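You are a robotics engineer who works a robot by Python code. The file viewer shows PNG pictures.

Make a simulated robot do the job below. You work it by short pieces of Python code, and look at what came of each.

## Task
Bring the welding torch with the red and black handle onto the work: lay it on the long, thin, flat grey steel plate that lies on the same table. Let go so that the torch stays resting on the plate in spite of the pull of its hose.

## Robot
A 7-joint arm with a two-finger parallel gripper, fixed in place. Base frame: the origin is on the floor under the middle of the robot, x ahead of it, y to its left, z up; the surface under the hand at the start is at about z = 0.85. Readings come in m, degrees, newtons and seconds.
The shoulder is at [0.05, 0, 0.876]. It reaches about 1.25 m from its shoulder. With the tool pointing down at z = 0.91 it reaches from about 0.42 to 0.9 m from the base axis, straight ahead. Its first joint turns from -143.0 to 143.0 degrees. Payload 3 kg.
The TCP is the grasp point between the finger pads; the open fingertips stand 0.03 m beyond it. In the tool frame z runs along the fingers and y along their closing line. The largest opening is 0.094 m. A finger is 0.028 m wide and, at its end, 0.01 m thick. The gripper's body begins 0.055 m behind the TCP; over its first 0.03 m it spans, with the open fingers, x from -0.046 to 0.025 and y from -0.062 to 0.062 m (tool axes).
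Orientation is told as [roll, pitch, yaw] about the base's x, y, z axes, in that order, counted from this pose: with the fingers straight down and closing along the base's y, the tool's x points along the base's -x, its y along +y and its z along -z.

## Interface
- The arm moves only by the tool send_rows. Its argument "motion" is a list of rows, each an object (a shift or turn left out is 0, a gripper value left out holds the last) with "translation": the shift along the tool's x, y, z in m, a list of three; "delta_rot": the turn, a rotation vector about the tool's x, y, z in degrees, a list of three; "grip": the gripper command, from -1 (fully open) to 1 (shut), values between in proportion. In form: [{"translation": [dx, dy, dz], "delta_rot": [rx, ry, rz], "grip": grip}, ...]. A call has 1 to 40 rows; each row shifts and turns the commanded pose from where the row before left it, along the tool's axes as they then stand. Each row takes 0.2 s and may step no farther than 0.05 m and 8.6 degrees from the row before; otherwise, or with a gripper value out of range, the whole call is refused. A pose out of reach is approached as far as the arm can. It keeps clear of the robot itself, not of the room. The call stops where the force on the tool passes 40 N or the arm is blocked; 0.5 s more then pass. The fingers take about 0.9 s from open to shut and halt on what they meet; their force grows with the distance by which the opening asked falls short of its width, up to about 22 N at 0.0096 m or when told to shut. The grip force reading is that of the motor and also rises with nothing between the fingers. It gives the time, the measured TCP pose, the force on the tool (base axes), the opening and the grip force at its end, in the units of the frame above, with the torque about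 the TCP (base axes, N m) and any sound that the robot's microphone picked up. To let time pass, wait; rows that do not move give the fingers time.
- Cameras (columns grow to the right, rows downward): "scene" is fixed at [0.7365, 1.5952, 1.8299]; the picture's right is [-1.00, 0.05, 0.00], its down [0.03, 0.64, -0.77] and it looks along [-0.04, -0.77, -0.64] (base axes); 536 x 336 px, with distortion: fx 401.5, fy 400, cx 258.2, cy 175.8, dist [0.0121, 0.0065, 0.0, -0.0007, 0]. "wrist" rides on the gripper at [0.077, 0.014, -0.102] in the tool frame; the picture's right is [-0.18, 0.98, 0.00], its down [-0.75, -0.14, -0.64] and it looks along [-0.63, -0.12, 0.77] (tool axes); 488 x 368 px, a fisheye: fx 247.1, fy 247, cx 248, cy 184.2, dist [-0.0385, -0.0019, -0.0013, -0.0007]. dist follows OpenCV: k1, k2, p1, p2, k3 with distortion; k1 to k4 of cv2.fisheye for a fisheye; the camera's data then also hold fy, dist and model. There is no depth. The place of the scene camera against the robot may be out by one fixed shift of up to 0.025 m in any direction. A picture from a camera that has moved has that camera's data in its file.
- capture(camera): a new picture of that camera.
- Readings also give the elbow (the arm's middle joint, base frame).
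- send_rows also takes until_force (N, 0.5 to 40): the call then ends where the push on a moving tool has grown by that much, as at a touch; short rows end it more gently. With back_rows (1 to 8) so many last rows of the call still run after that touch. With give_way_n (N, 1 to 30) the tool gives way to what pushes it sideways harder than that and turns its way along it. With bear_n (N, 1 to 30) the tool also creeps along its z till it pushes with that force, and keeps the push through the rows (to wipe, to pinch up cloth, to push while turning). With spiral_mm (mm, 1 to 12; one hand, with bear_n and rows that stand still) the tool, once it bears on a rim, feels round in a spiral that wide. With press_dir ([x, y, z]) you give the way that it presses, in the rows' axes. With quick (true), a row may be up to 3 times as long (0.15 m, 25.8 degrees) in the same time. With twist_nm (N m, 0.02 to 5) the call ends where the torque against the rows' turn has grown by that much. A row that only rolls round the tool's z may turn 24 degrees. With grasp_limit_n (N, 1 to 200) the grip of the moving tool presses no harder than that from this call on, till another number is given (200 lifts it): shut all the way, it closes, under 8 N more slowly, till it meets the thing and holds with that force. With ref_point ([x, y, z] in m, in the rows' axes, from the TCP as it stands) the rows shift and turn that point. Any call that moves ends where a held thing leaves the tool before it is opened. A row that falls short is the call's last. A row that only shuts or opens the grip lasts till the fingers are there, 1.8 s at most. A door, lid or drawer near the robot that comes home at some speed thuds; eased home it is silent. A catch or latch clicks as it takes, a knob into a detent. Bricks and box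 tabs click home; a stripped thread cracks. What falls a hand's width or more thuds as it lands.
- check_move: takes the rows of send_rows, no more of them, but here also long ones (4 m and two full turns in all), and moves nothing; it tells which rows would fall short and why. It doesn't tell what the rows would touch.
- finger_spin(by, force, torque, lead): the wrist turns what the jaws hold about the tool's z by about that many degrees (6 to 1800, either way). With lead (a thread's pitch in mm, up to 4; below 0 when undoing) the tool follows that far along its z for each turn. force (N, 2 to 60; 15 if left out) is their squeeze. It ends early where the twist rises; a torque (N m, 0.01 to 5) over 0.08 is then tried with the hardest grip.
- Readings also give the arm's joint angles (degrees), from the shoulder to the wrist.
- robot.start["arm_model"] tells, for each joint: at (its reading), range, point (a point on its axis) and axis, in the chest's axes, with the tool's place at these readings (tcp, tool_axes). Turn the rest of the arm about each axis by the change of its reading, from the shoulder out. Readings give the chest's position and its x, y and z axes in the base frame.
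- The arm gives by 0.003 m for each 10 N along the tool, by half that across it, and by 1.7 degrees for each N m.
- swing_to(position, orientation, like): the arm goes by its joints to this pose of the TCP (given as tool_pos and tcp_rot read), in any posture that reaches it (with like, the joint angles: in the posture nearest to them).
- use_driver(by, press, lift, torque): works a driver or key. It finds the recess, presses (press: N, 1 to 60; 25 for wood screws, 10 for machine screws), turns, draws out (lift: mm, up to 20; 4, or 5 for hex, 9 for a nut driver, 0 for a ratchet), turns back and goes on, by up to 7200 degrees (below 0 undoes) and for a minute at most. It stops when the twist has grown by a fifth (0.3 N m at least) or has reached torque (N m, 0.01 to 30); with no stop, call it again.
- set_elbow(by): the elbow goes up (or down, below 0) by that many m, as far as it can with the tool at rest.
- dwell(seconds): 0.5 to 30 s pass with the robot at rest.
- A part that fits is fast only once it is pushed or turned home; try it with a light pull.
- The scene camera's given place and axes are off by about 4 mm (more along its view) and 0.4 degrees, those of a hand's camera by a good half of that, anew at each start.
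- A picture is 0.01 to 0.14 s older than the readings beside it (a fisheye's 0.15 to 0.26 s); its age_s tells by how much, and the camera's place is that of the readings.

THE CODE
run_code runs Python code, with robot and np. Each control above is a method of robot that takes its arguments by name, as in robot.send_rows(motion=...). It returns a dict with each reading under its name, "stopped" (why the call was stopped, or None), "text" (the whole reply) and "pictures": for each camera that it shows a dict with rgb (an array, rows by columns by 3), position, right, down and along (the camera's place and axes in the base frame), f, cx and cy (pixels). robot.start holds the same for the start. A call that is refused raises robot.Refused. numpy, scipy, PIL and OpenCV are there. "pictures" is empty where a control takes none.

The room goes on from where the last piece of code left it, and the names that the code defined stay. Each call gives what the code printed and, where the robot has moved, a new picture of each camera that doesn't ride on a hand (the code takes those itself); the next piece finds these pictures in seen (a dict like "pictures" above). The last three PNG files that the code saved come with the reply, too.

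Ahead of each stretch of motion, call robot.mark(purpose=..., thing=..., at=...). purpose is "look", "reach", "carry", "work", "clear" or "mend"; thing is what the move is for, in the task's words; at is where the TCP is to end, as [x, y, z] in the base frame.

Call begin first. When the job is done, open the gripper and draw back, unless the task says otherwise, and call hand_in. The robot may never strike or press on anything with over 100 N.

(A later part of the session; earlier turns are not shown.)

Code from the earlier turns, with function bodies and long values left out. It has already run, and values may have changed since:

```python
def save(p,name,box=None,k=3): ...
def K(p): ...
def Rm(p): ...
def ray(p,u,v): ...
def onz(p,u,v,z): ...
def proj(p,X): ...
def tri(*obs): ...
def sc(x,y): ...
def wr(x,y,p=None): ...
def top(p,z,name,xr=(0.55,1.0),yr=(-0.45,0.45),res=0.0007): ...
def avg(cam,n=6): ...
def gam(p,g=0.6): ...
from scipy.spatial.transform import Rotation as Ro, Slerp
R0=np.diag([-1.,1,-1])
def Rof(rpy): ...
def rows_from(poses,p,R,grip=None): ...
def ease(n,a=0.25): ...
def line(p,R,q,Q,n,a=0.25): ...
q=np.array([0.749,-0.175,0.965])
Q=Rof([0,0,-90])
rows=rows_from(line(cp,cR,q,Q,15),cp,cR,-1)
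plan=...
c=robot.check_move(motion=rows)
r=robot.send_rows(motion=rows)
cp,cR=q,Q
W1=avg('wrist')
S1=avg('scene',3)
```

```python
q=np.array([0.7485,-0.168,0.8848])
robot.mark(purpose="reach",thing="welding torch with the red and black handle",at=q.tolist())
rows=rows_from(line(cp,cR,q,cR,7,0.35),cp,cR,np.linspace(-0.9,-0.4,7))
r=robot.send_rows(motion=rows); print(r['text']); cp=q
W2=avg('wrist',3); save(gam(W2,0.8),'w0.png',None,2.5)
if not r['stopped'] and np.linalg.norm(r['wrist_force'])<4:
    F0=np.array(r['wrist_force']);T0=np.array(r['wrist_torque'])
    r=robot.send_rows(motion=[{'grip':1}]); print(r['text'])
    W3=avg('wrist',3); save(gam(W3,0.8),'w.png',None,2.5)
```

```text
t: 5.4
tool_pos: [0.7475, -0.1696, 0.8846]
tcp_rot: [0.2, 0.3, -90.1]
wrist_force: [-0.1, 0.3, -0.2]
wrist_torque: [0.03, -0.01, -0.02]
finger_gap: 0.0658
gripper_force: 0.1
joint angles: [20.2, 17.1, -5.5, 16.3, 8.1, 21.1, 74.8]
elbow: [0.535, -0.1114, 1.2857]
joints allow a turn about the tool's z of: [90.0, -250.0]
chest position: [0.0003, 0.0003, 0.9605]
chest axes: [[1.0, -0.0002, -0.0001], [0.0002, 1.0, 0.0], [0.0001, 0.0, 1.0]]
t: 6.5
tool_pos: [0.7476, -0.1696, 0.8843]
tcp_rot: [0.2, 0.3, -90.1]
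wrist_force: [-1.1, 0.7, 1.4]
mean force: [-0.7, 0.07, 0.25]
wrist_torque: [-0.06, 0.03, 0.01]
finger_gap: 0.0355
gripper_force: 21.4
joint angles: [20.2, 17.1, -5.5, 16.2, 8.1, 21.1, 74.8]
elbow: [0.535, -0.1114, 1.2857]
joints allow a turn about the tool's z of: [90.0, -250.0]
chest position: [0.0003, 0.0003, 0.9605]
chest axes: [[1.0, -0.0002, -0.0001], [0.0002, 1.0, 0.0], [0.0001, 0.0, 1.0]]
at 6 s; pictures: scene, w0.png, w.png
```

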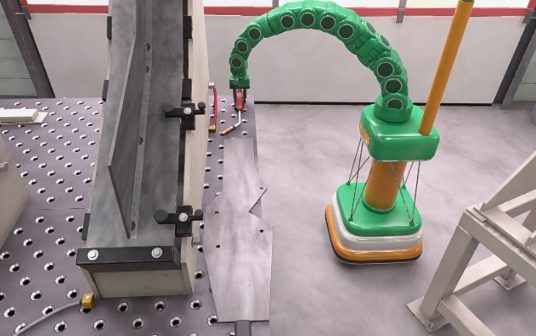

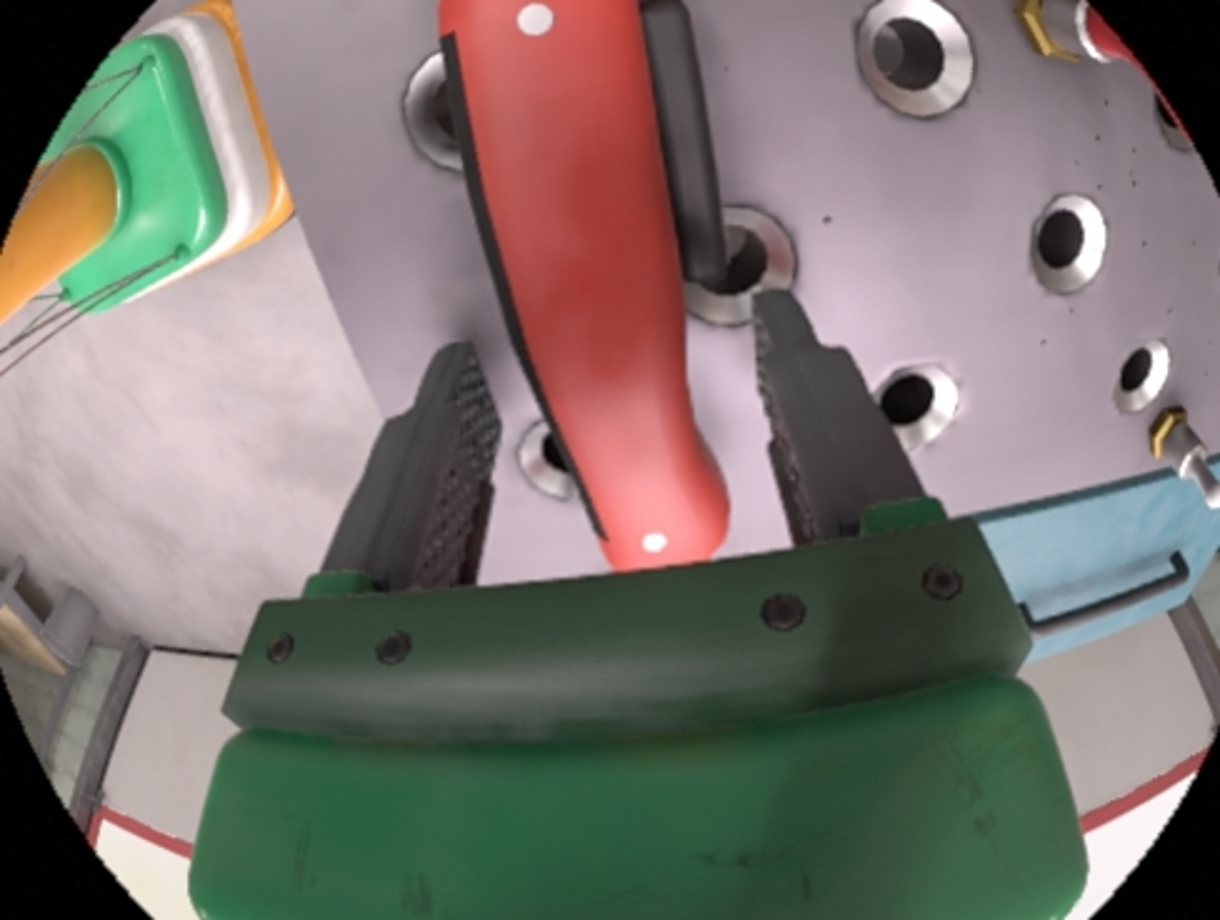

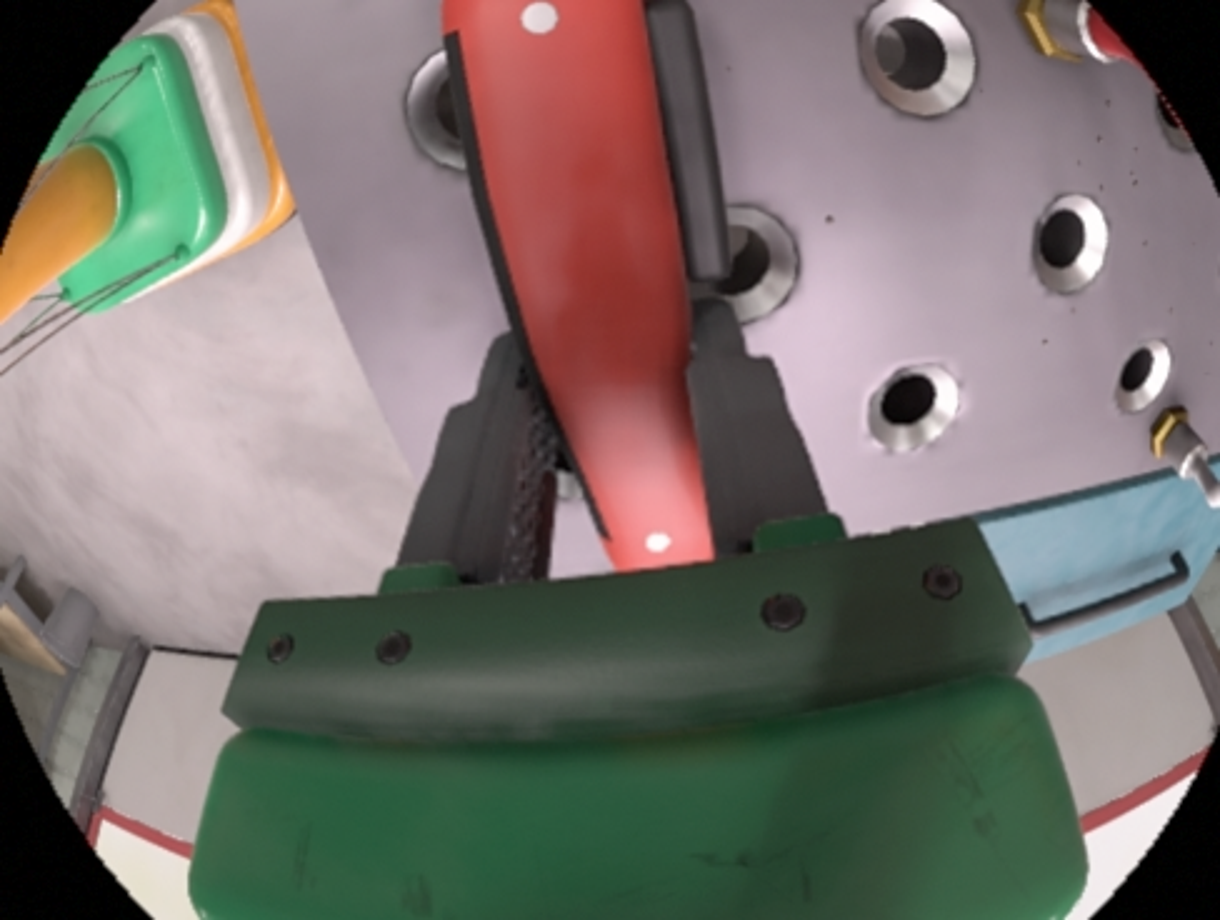

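```python
robot.mark(purpose="carry",thing="welding torch with the red and black handle",at=[0.7485,0.30,0.892])
q=cp+np.array([0,0.008,0.05])
r=robot.send_rows(motion=rows_from(line(cp,cR,q,cR,6,0.35),cp,cR)); print(r['text']); cp=q
W4=avg('wrist',3); save(gam(W4,0.8),'w.png',None,2.5)
S4=avg('scene',3); save(S4,'sc.png',(180,50,300,170),8)
```

```text
t: 8.2
tool_pos: [0.7485, -0.1608, 0.934]
tcp_rot: [0.1, 0.0, -90.1]
wrist_force: [-0.9, -0.3, -10.3]
wrist_torque: [-0.17, 0.04, -0.02]
finger_gap: 0.0355
gripper_force: 22.3
joint angles: [19.9, 16.0, -5.6, 15.5, 8.0, 23.1, 75.7]
elbow: [0.5226, -0.1018, 1.3153]
joints allow a turn about the tool's z of: [90.0, -250.0]
chest position: [0.0004, 0.0003, 0.9605]
chest axes: [[1.0, -0.0002, -0.0002], [0.0002, 1.0, 0.0], [0.0002, 0.0, 1.0]]
at 8 s; pictures: scene, w.png, sc.png
```

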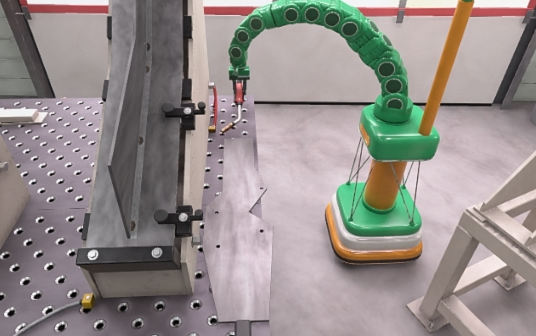

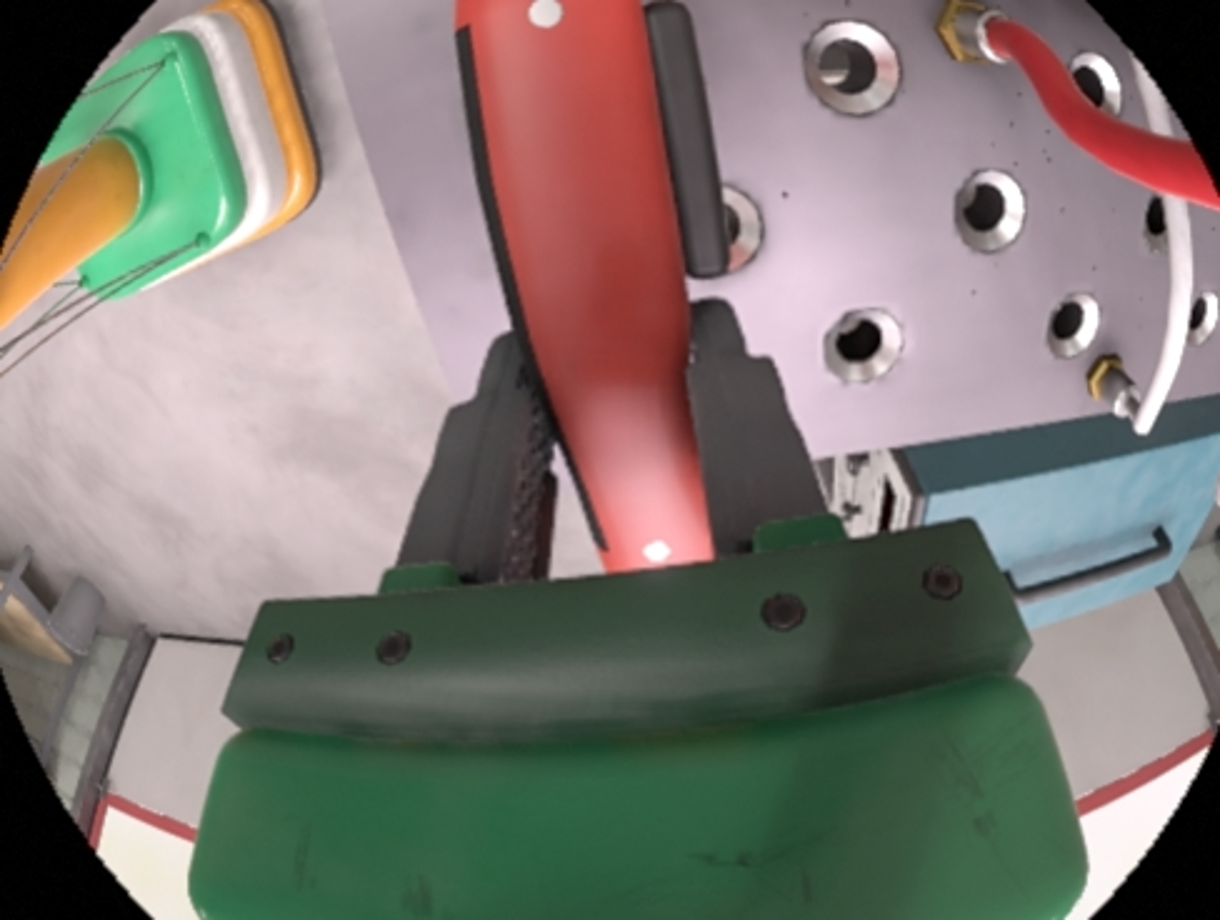

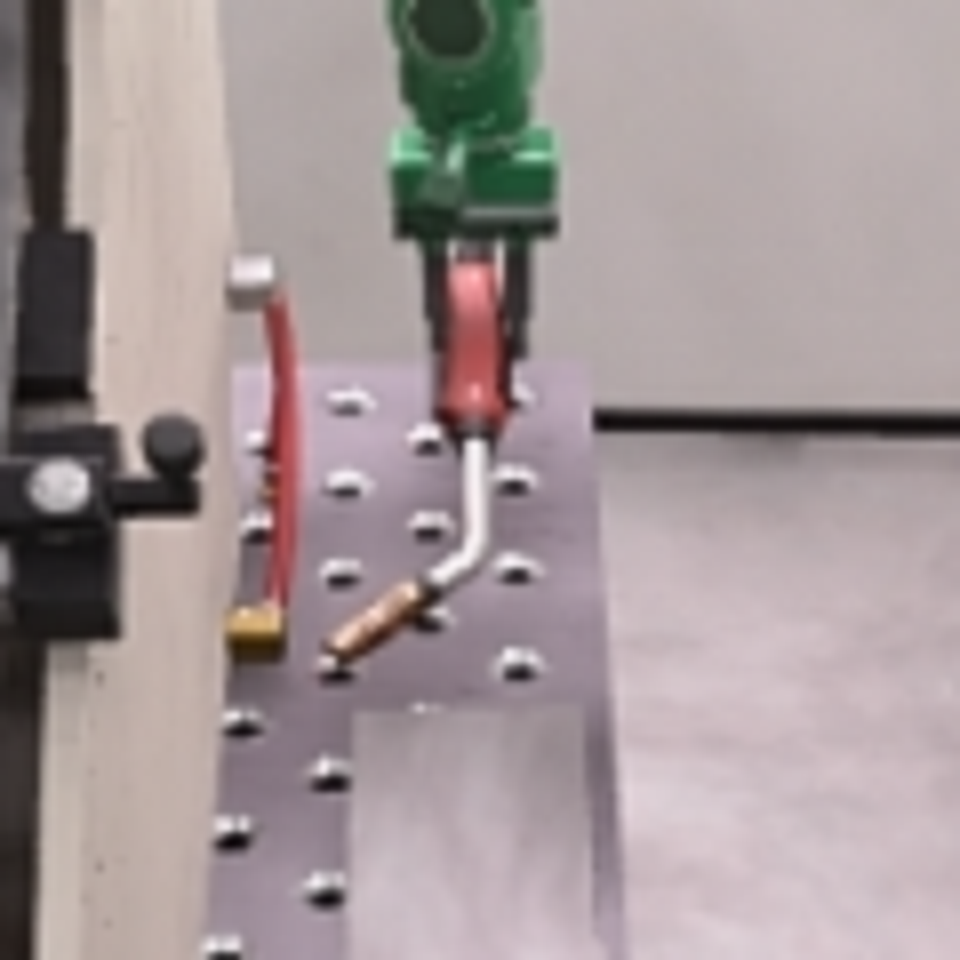

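```python
robot.mark(purpose="carry",thing="welding torch with the red and black handle",at=[0.745,0.29,0.892])
n=14; ss=ease(n,0.3); poses=[]
for s in ss:
    u=min(1,s/0.45); u=u*(2-u)
    poses.append((np.array([cp[0]+(0.745-cp[0])*u, cp[1]+(0.10-cp[1])*s, cp[2]]),Rof([0,0,-90+5*u])))
r=robot.send_rows(motion=rows_from(poses,cp,cR)); print(r['text']); cp,cR=poses[-1]
W5=avg('wrist',3); save(gam(W5,0.8),'w.png',None,2.5)
S5=avg('scene',3); save(S5,'sc.png',(180,70,300,190),8)
```

```text
t: 11.5
tool_pos: [0.7462, 0.0987, 0.9364]
tcp_rot: [0.4, 0.3, -85.4]
wrist_force: [-0.6, -5.7, -6.4]
wrist_torque: [-0.26, -0.13, -0.06]
finger_gap: 0.0355
gripper_force: 22.1
joint angles: [5.9, 15.1, -11.4, 16.1, 17.4, 22.8, 89.6]
elbow: [0.5136, 0.078, 1.3228]
joints allow a turn about the tool's z of: [80.0, -270.0]
chest position: [0.0003, 0.0003, 0.9605]
chest axes: [[1.0, -0.0002, -0.0002], [0.0002, 1.0, 0.0], [0.0002, 0.0, 1.0]]
at 12 s; pictures: scene, w.png, sc.png
```

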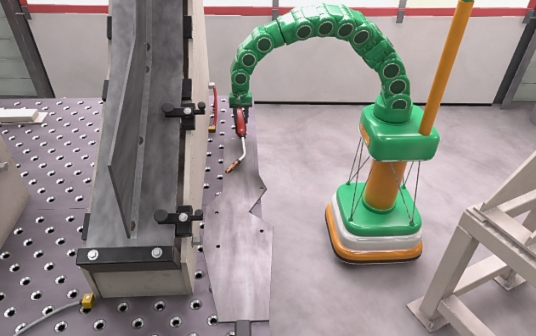

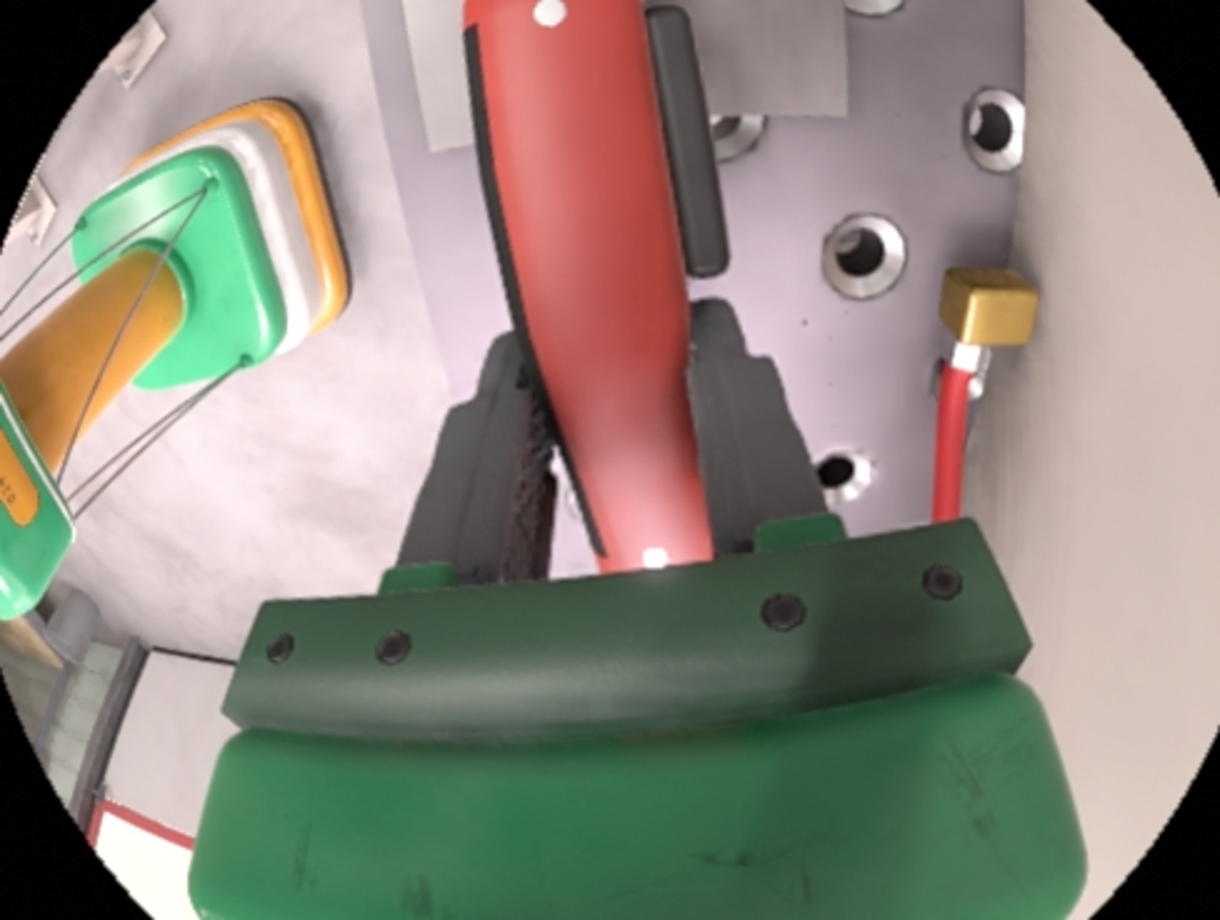

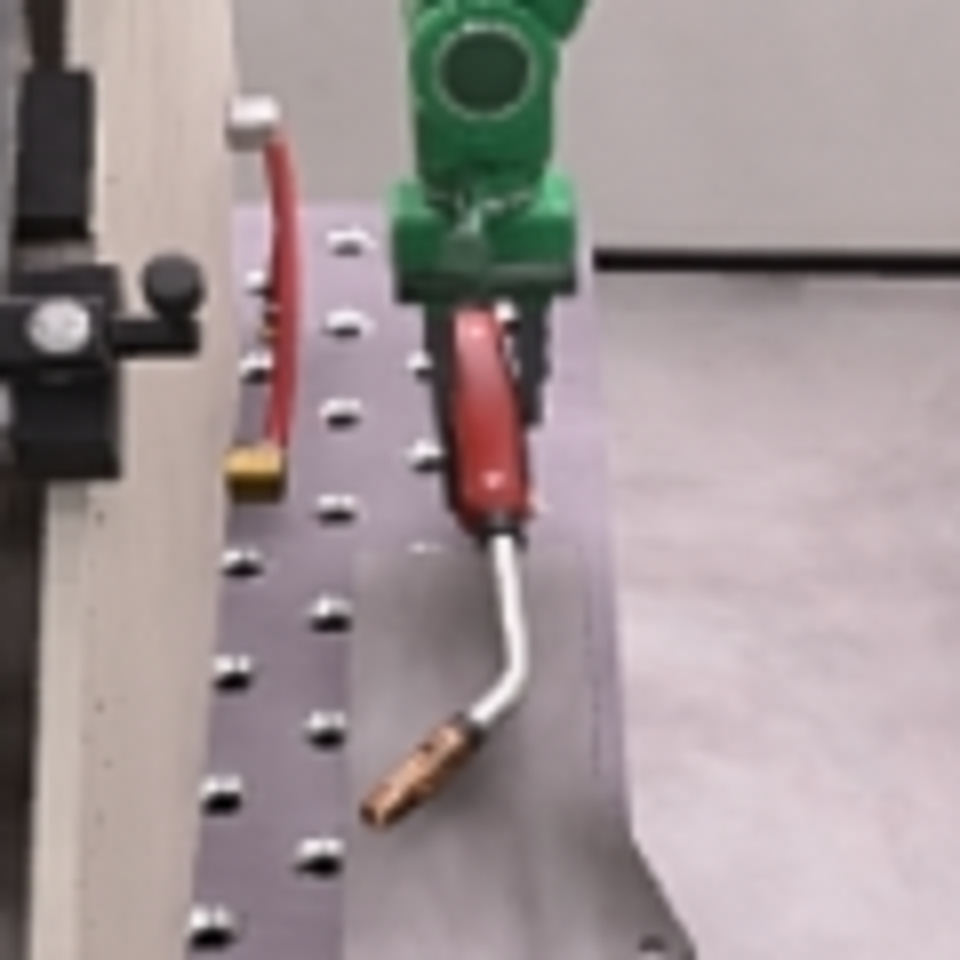

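```python
def w25(x,y,p): return (p,(x+.5)/2.5-.5,(y+.5)/2.5-.5)
print(tri(wr(1158,204),w25(429,152,W5)))
print(tri(wr(1146,415),w25(848,116,W5)))
print('hole rim centre', onz(*w25(864,256,W5),0.85), onz(*w25(1000,128,W5),0.85))
for z in (0.866,0.88): print('nozzle',onz(S5,*sc(374,815)[1:],z), 'at start',onz(*sc(335,512),0.866))
top(S5,0.856,'ts.png',xr=(0.55,0.95),yr=(0.0,0.8),res=0.0006)
```

```text
(array([0.6942, 0.1517, 0.857 ]), [0.0001, 0.0001])
(array([0.8192, 0.1524, 0.8568]), [0.001, 0.001])
hole rim centre [0.82998213 0.10168896 0.85      ] [0.88157741 0.15279863 0.85      ]
nozzle [0.79881292 0.4038438  0.866     ] at start [0.82267557 0.14287024 0.866     ]
nozzle [0.79790787 0.42114745 0.88      ] at start [0.82267557 0.14287024 0.866     ]
at 12 s; pictures: ts.png
```

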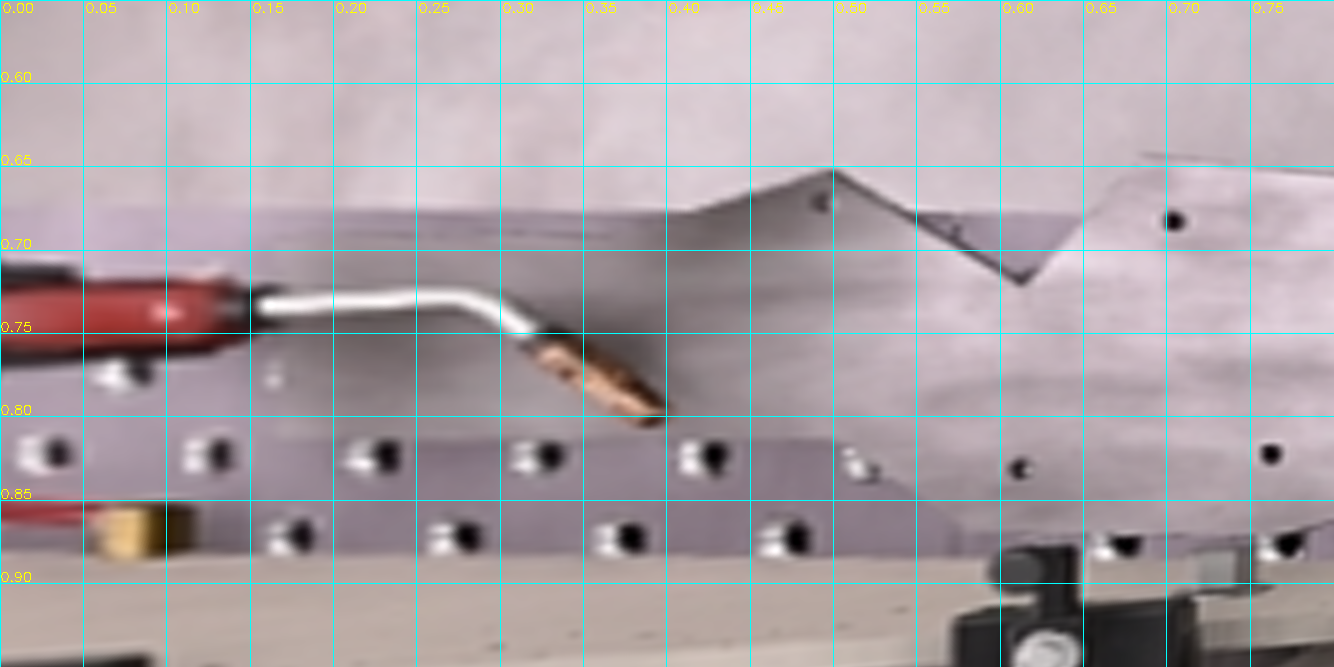

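```python
robot.mark(purpose="carry",thing="welding torch with the red and black handle",at=[0.749,0.30,0.891])
ss=ease(13,0.3)
poses=[(np.array([cp[0]+(0.749-cp[0])*s, cp[1]+(0.32-cp[1])*s, cp[2]+(0.908-cp[2])*s**2]),cR) for s in ss]
r=robot.send_rows(motion=rows_from(poses,cp,cR)); print(r['text']); cp,cR=poses[-1]
W6=avg('wrist',3); save(gam(W6,0.8),'w.png',None,2.5)
S6=avg('scene',3); save(S6,'sc.png',(170,80,310,240),6)
```

```text
t: 14.6
tool_pos: [0.7494, 0.3184, 0.911]
tcp_rot: [0.4, 0.3, -85.3]
wrist_force: [1.2, -5.7, -4.2]
wrist_torque: [-0.08, -0.15, -0.06]
finger_gap: 0.0355
gripper_force: 22.1
joint angles: [0.9, 19.6, -17.9, 9.1, 18.1, 26.6, 112.7]
elbow: [0.5265, 0.1988, 1.2493]
joints allow a turn about the tool's z of: [60.0, -290.0]
chest position: [0.0003, 0.0003, 0.9605]
chest axes: [[1.0, -0.0002, -0.0001], [0.0002, 1.0, 0.0], [0.0001, 0.0, 1.0]]
at 15 s; pictures: scene, w.png, sc.png
```

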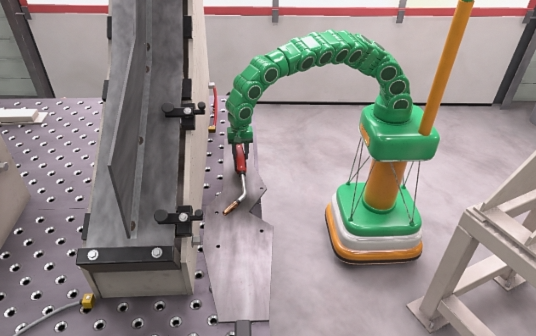

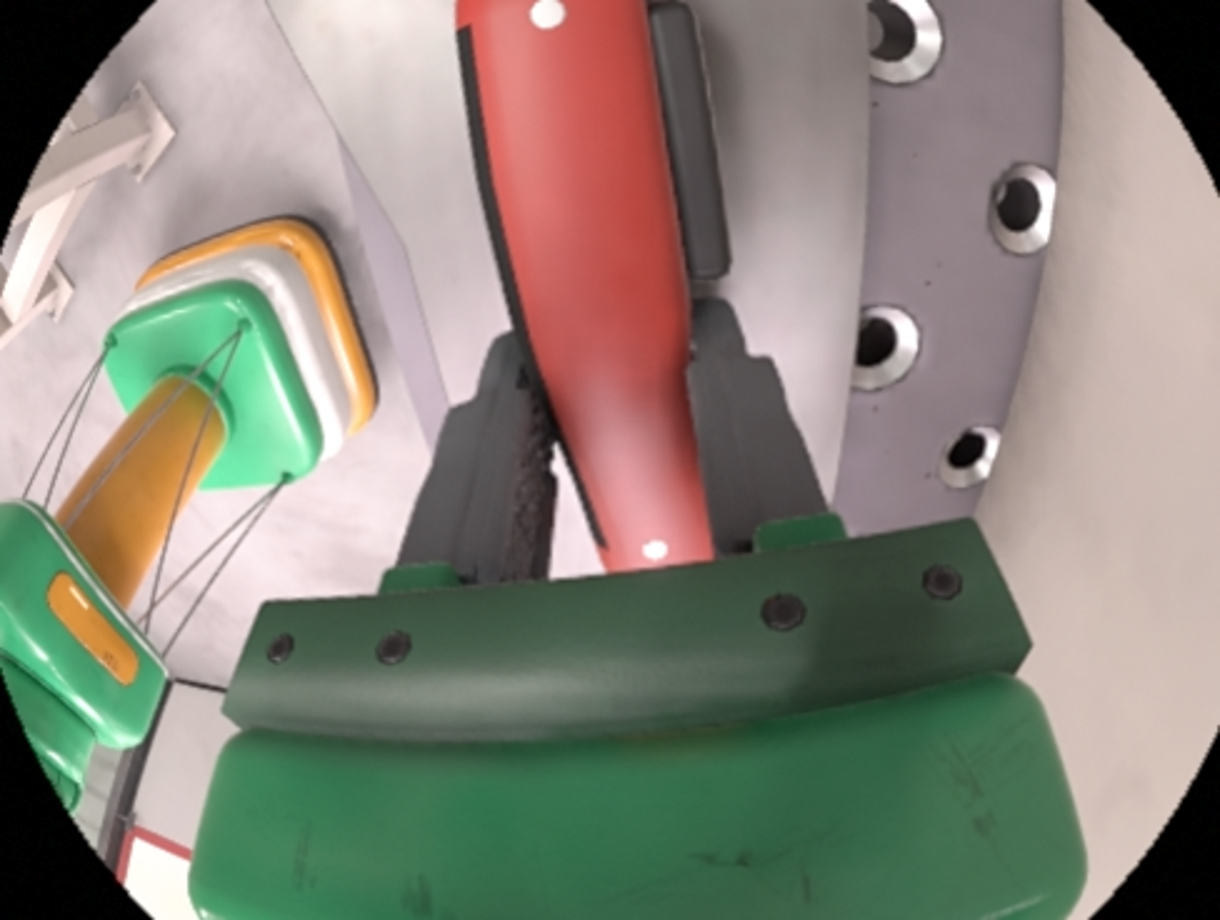

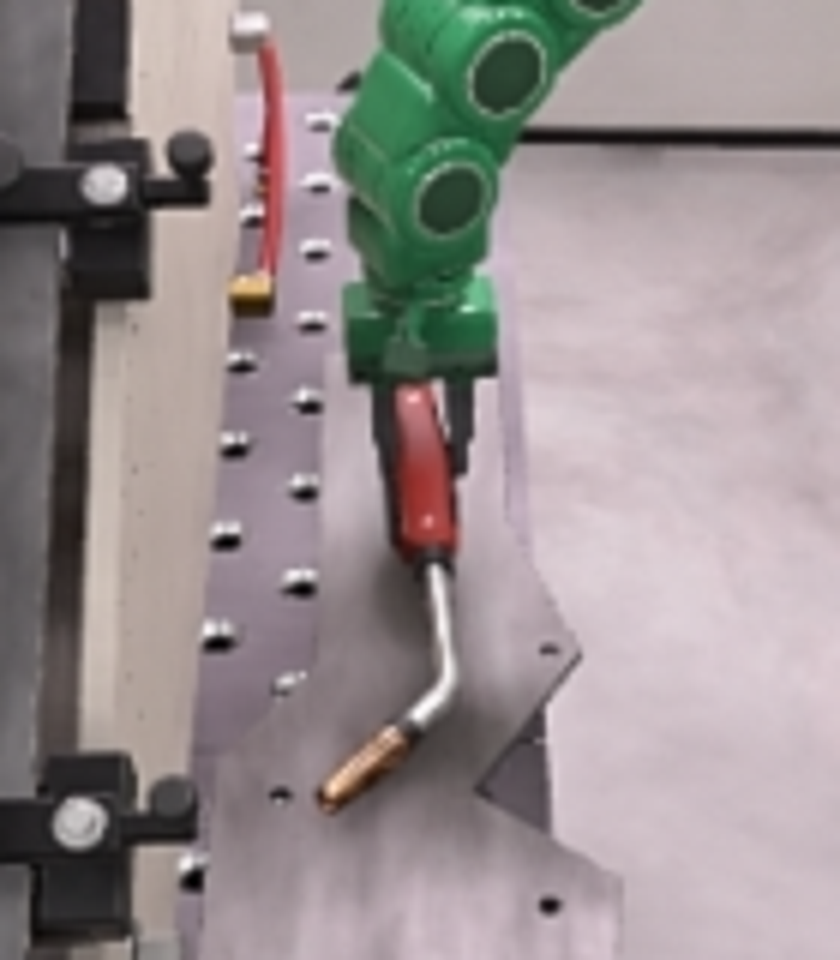

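```python
q=cp+np.array([0.0015,-0.018,-0.0195])
robot.mark(purpose="carry",thing="welding torch with the red and black handle",at=[0.7505,0.302,0.8905])
rows=rows_from(line(cp,cR,q,cR,6,0.3),cp,cR)+[{},{}]
rows[-1]={'translation':[0,0,0]};rows[-2]={'translation':[0,0,0]}
r=robot.send_rows(motion=rows); print(r['text']); cp=q
W7=avg('wrist',3); save(gam(W7,0.8),'w.png',None,2.5)
S7=avg('scene',3); save(S7,'sc.png',(170,80,310,240),6)
```

```text
t: 16.7
tool_pos: [0.7505, 0.3027, 0.8935]
tcp_rot: [0.0, 1.0, -84.9]
wrist_force: [-0.8, 3.8, 5.3]
mean force: [-1.34, 3.3, 4.31]
wrist_torque: [0.18, 0.07, 0.12]
finger_gap: 0.0355
gripper_force: 22.3
joint angles: [1.3, 19.4, -17.6, 10.2, 19.2, 25.5, 110.0]
elbow: [0.5236, 0.1908, 1.2457]
joints allow a turn about the tool's z of: [60.0, -290.0]
chest position: [0.0002, 0.0004, 0.9605]
chest axes: [[1.0, -0.0002, 0.0], [0.0002, 1.0, -0.0001], [0.0, 0.0001, 1.0]]
at 17 s; pictures: scene, w.png, sc.png
```

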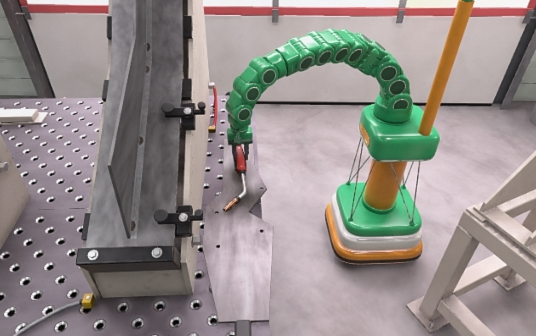

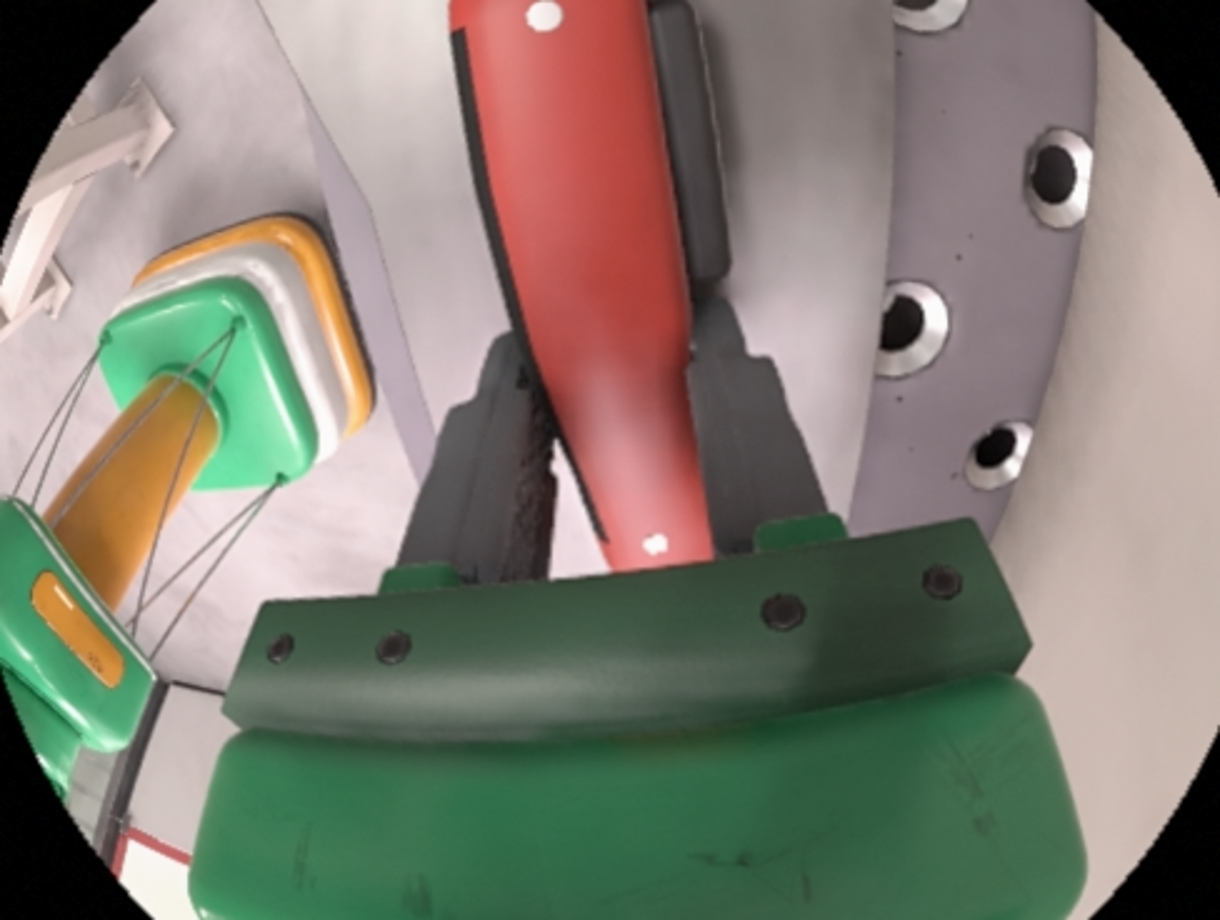

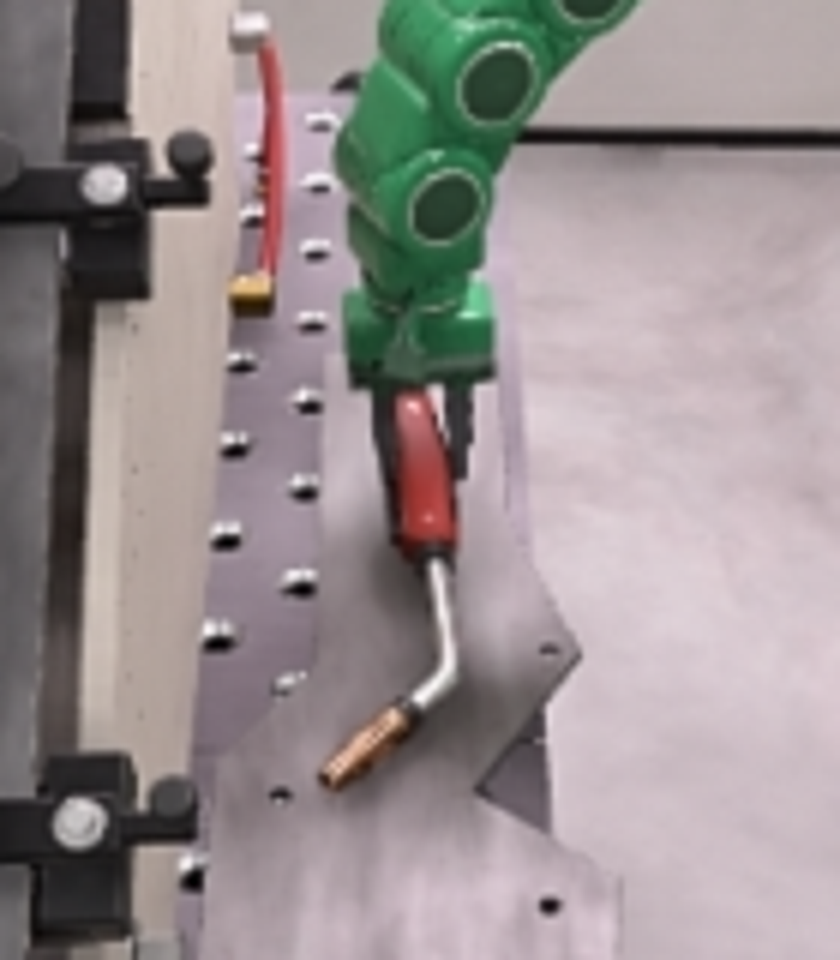

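```python
robot.mark(purpose="clear",thing="welding torch with the red and black handle",at=[0.70,0.30,1.06])
r=robot.send_rows(motion=[{'grip':-0.5}]); print(r['text'])
W8=avg('wrist',3); save(gam(W8,0.8),'w.png',None,2.5)
S8=avg('scene',3); save(S8,'sc.png',(170,80,310,240),6)
```

```text
t: 18.4
tool_pos: [0.7504, 0.3011, 0.8946]
tcp_rot: [0.4, 1.5, -84.8]
wrist_force: [-0.3, 0.1, -0.6]
mean force: [0.17, -0.17, -1.17]
wrist_torque: [0.0, -0.01, 0.0]
finger_gap: 0.0705
gripper_force: 0.1
joint angles: [1.3, 19.2, -17.5, 10.4, 19.7, 25.2, 109.3]
elbow: [0.5241, 0.1905, 1.2506]
joints allow a turn about the tool's z of: [60.0, -290.0]
chest position: [0.0003, 0.0004, 0.9605]
chest axes: [[1.0, -0.0002, -0.0001], [0.0002, 1.0, -0.0001], [0.0001, 0.0001, 1.0]]
at 18 s; pictures: scene, w.png, sc.png
```

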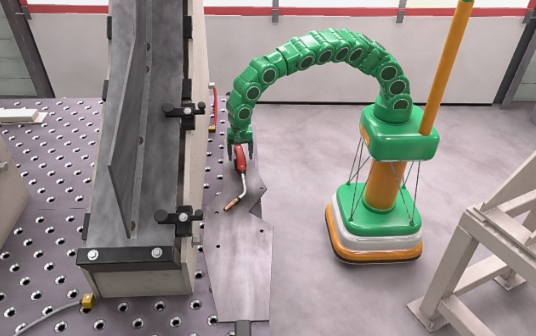

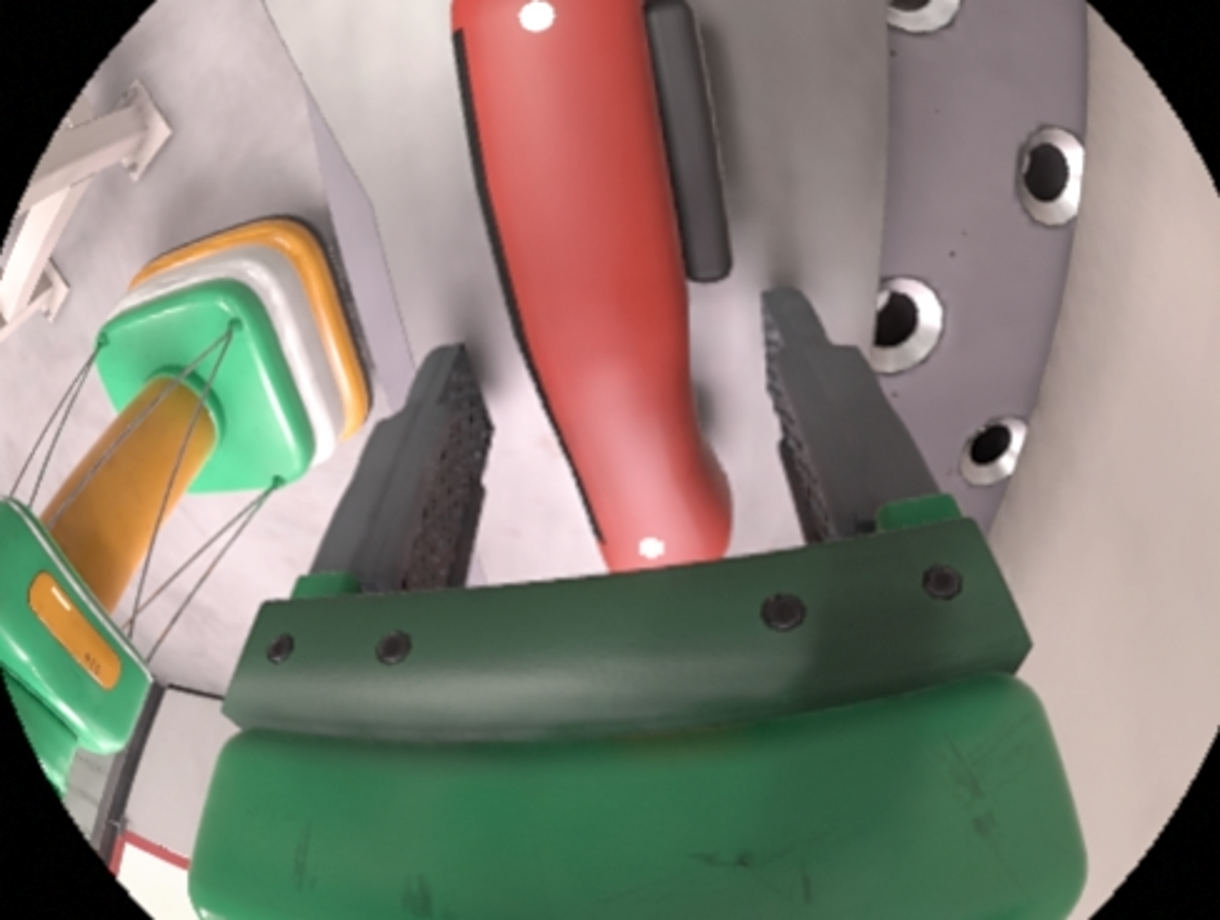

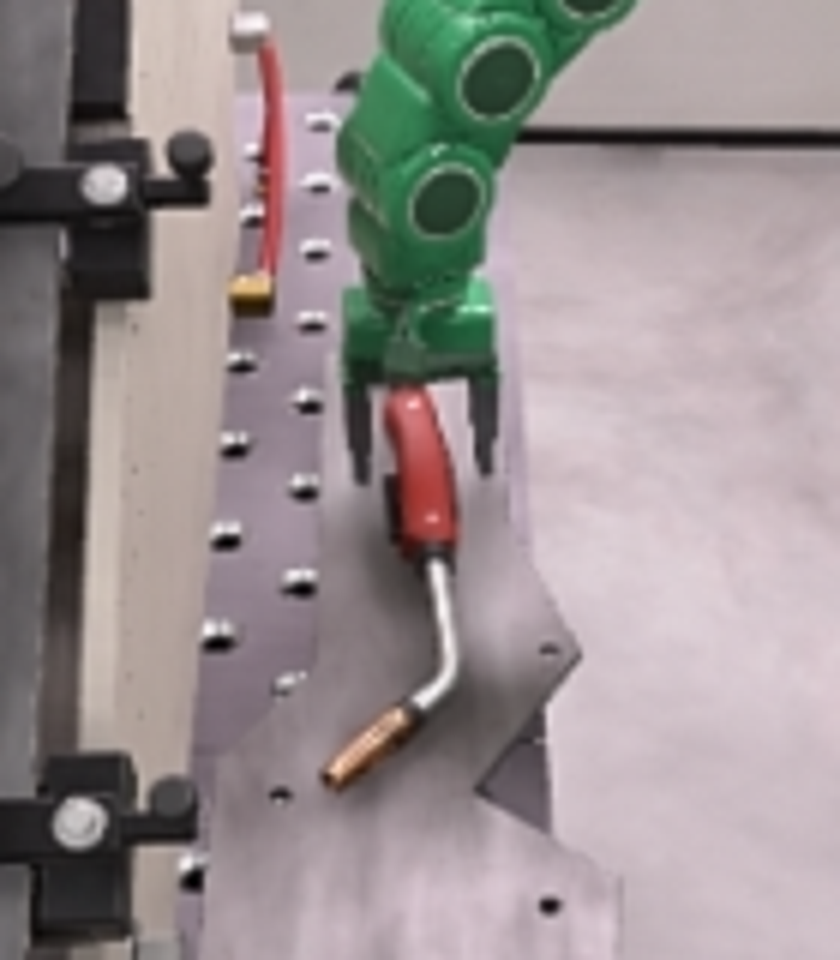

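```python
ss=ease(10,0.3)
poses=[(cp+np.array([-0.08*max(0,(s-0.3)/0.7)**1.5,0,0.18*s]),cR) for s in ss]
rows=rows_from(poses,cp,cR,-1)
c=robot.check_move(motion=rows); print(c['text'])
if 'every row' in c['text']:
    robot.mark(purpose="clear",thing="welding torch with the red and black handle",at=poses[-1][0].tolist())
    r=robot.send_rows(motion=rows); print(r['text']); cp,cR=poses[-1]
    S9=avg('scene',3); W9=avg('wrist',3)
    robot.dwell(seconds=4)
    S10=avg('scene',3); W10=avg('wrist',3)
    def redc(p,box):
        a=p['rgb'].astype(float)[box[1]:box[3],box[0]:box[2]]; m=(a[...,0]>1.6*a[...,1])&(a[...,0]>90); v,u=np.nonzero(m); return round(u.mean()+box[0],2),round(v.mean()+box[1],2),m.sum()
    print([redc(p,(230,140,252,176)) for p in (S8,S9,S10)])
    u,v=proj(W10,[0.75,0.32,0.875])[0].astype(int)
    print([redc(p,(u-35,max(0,v-70),u+35,v+80)) for p in (W9,W10)])
    save(gam(W10,0.8),'w.png',None,2.5); save(S10,'sc.png',(170,70,310,240),6); save(S10,'s.png',None,3)
```

```text
every row is in reach
t: 21.0
tool_pos: [0.6703, 0.3011, 1.0685]
tcp_rot: [0.1, 0.1, -85.2]
wrist_force: [-1.3, 0.0, -0.8]
wrist_torque: [-0.03, -0.04, -0.02]
finger_gap: 0.0935
gripper_force: 0.1
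joint angles: [-3.5, 12.6, -15.4, 12.5, 23.9, 29.3, 107.8]
elbow: [0.4278, 0.1997, 1.3846]
joints allow a turn about the tool's z of: [60.0, -280.0]
chest position: [0.0003, 0.0004, 0.9605]
chest axes: [[1.0, -0.0002, -0.0001], [0.0002, 1.0, -0.0001], [0.0001, 0.0001, 1.0]]
[(np.float64(239.86), np.float64(157.54), np.int64(212)), (np.float64(239.69), np.float64(157.48), np.int64(222)), (np.float64(239.71), np.float64(157.53), np.int64(223))]
[(np.float64(314.24), np.float64(54.62), np.int64(3057)), (np.float64(313.96), np.float64(54.68), np.int64(3044))]
at 25 s; pictures: scene, w.png, sc.png, s.png
```

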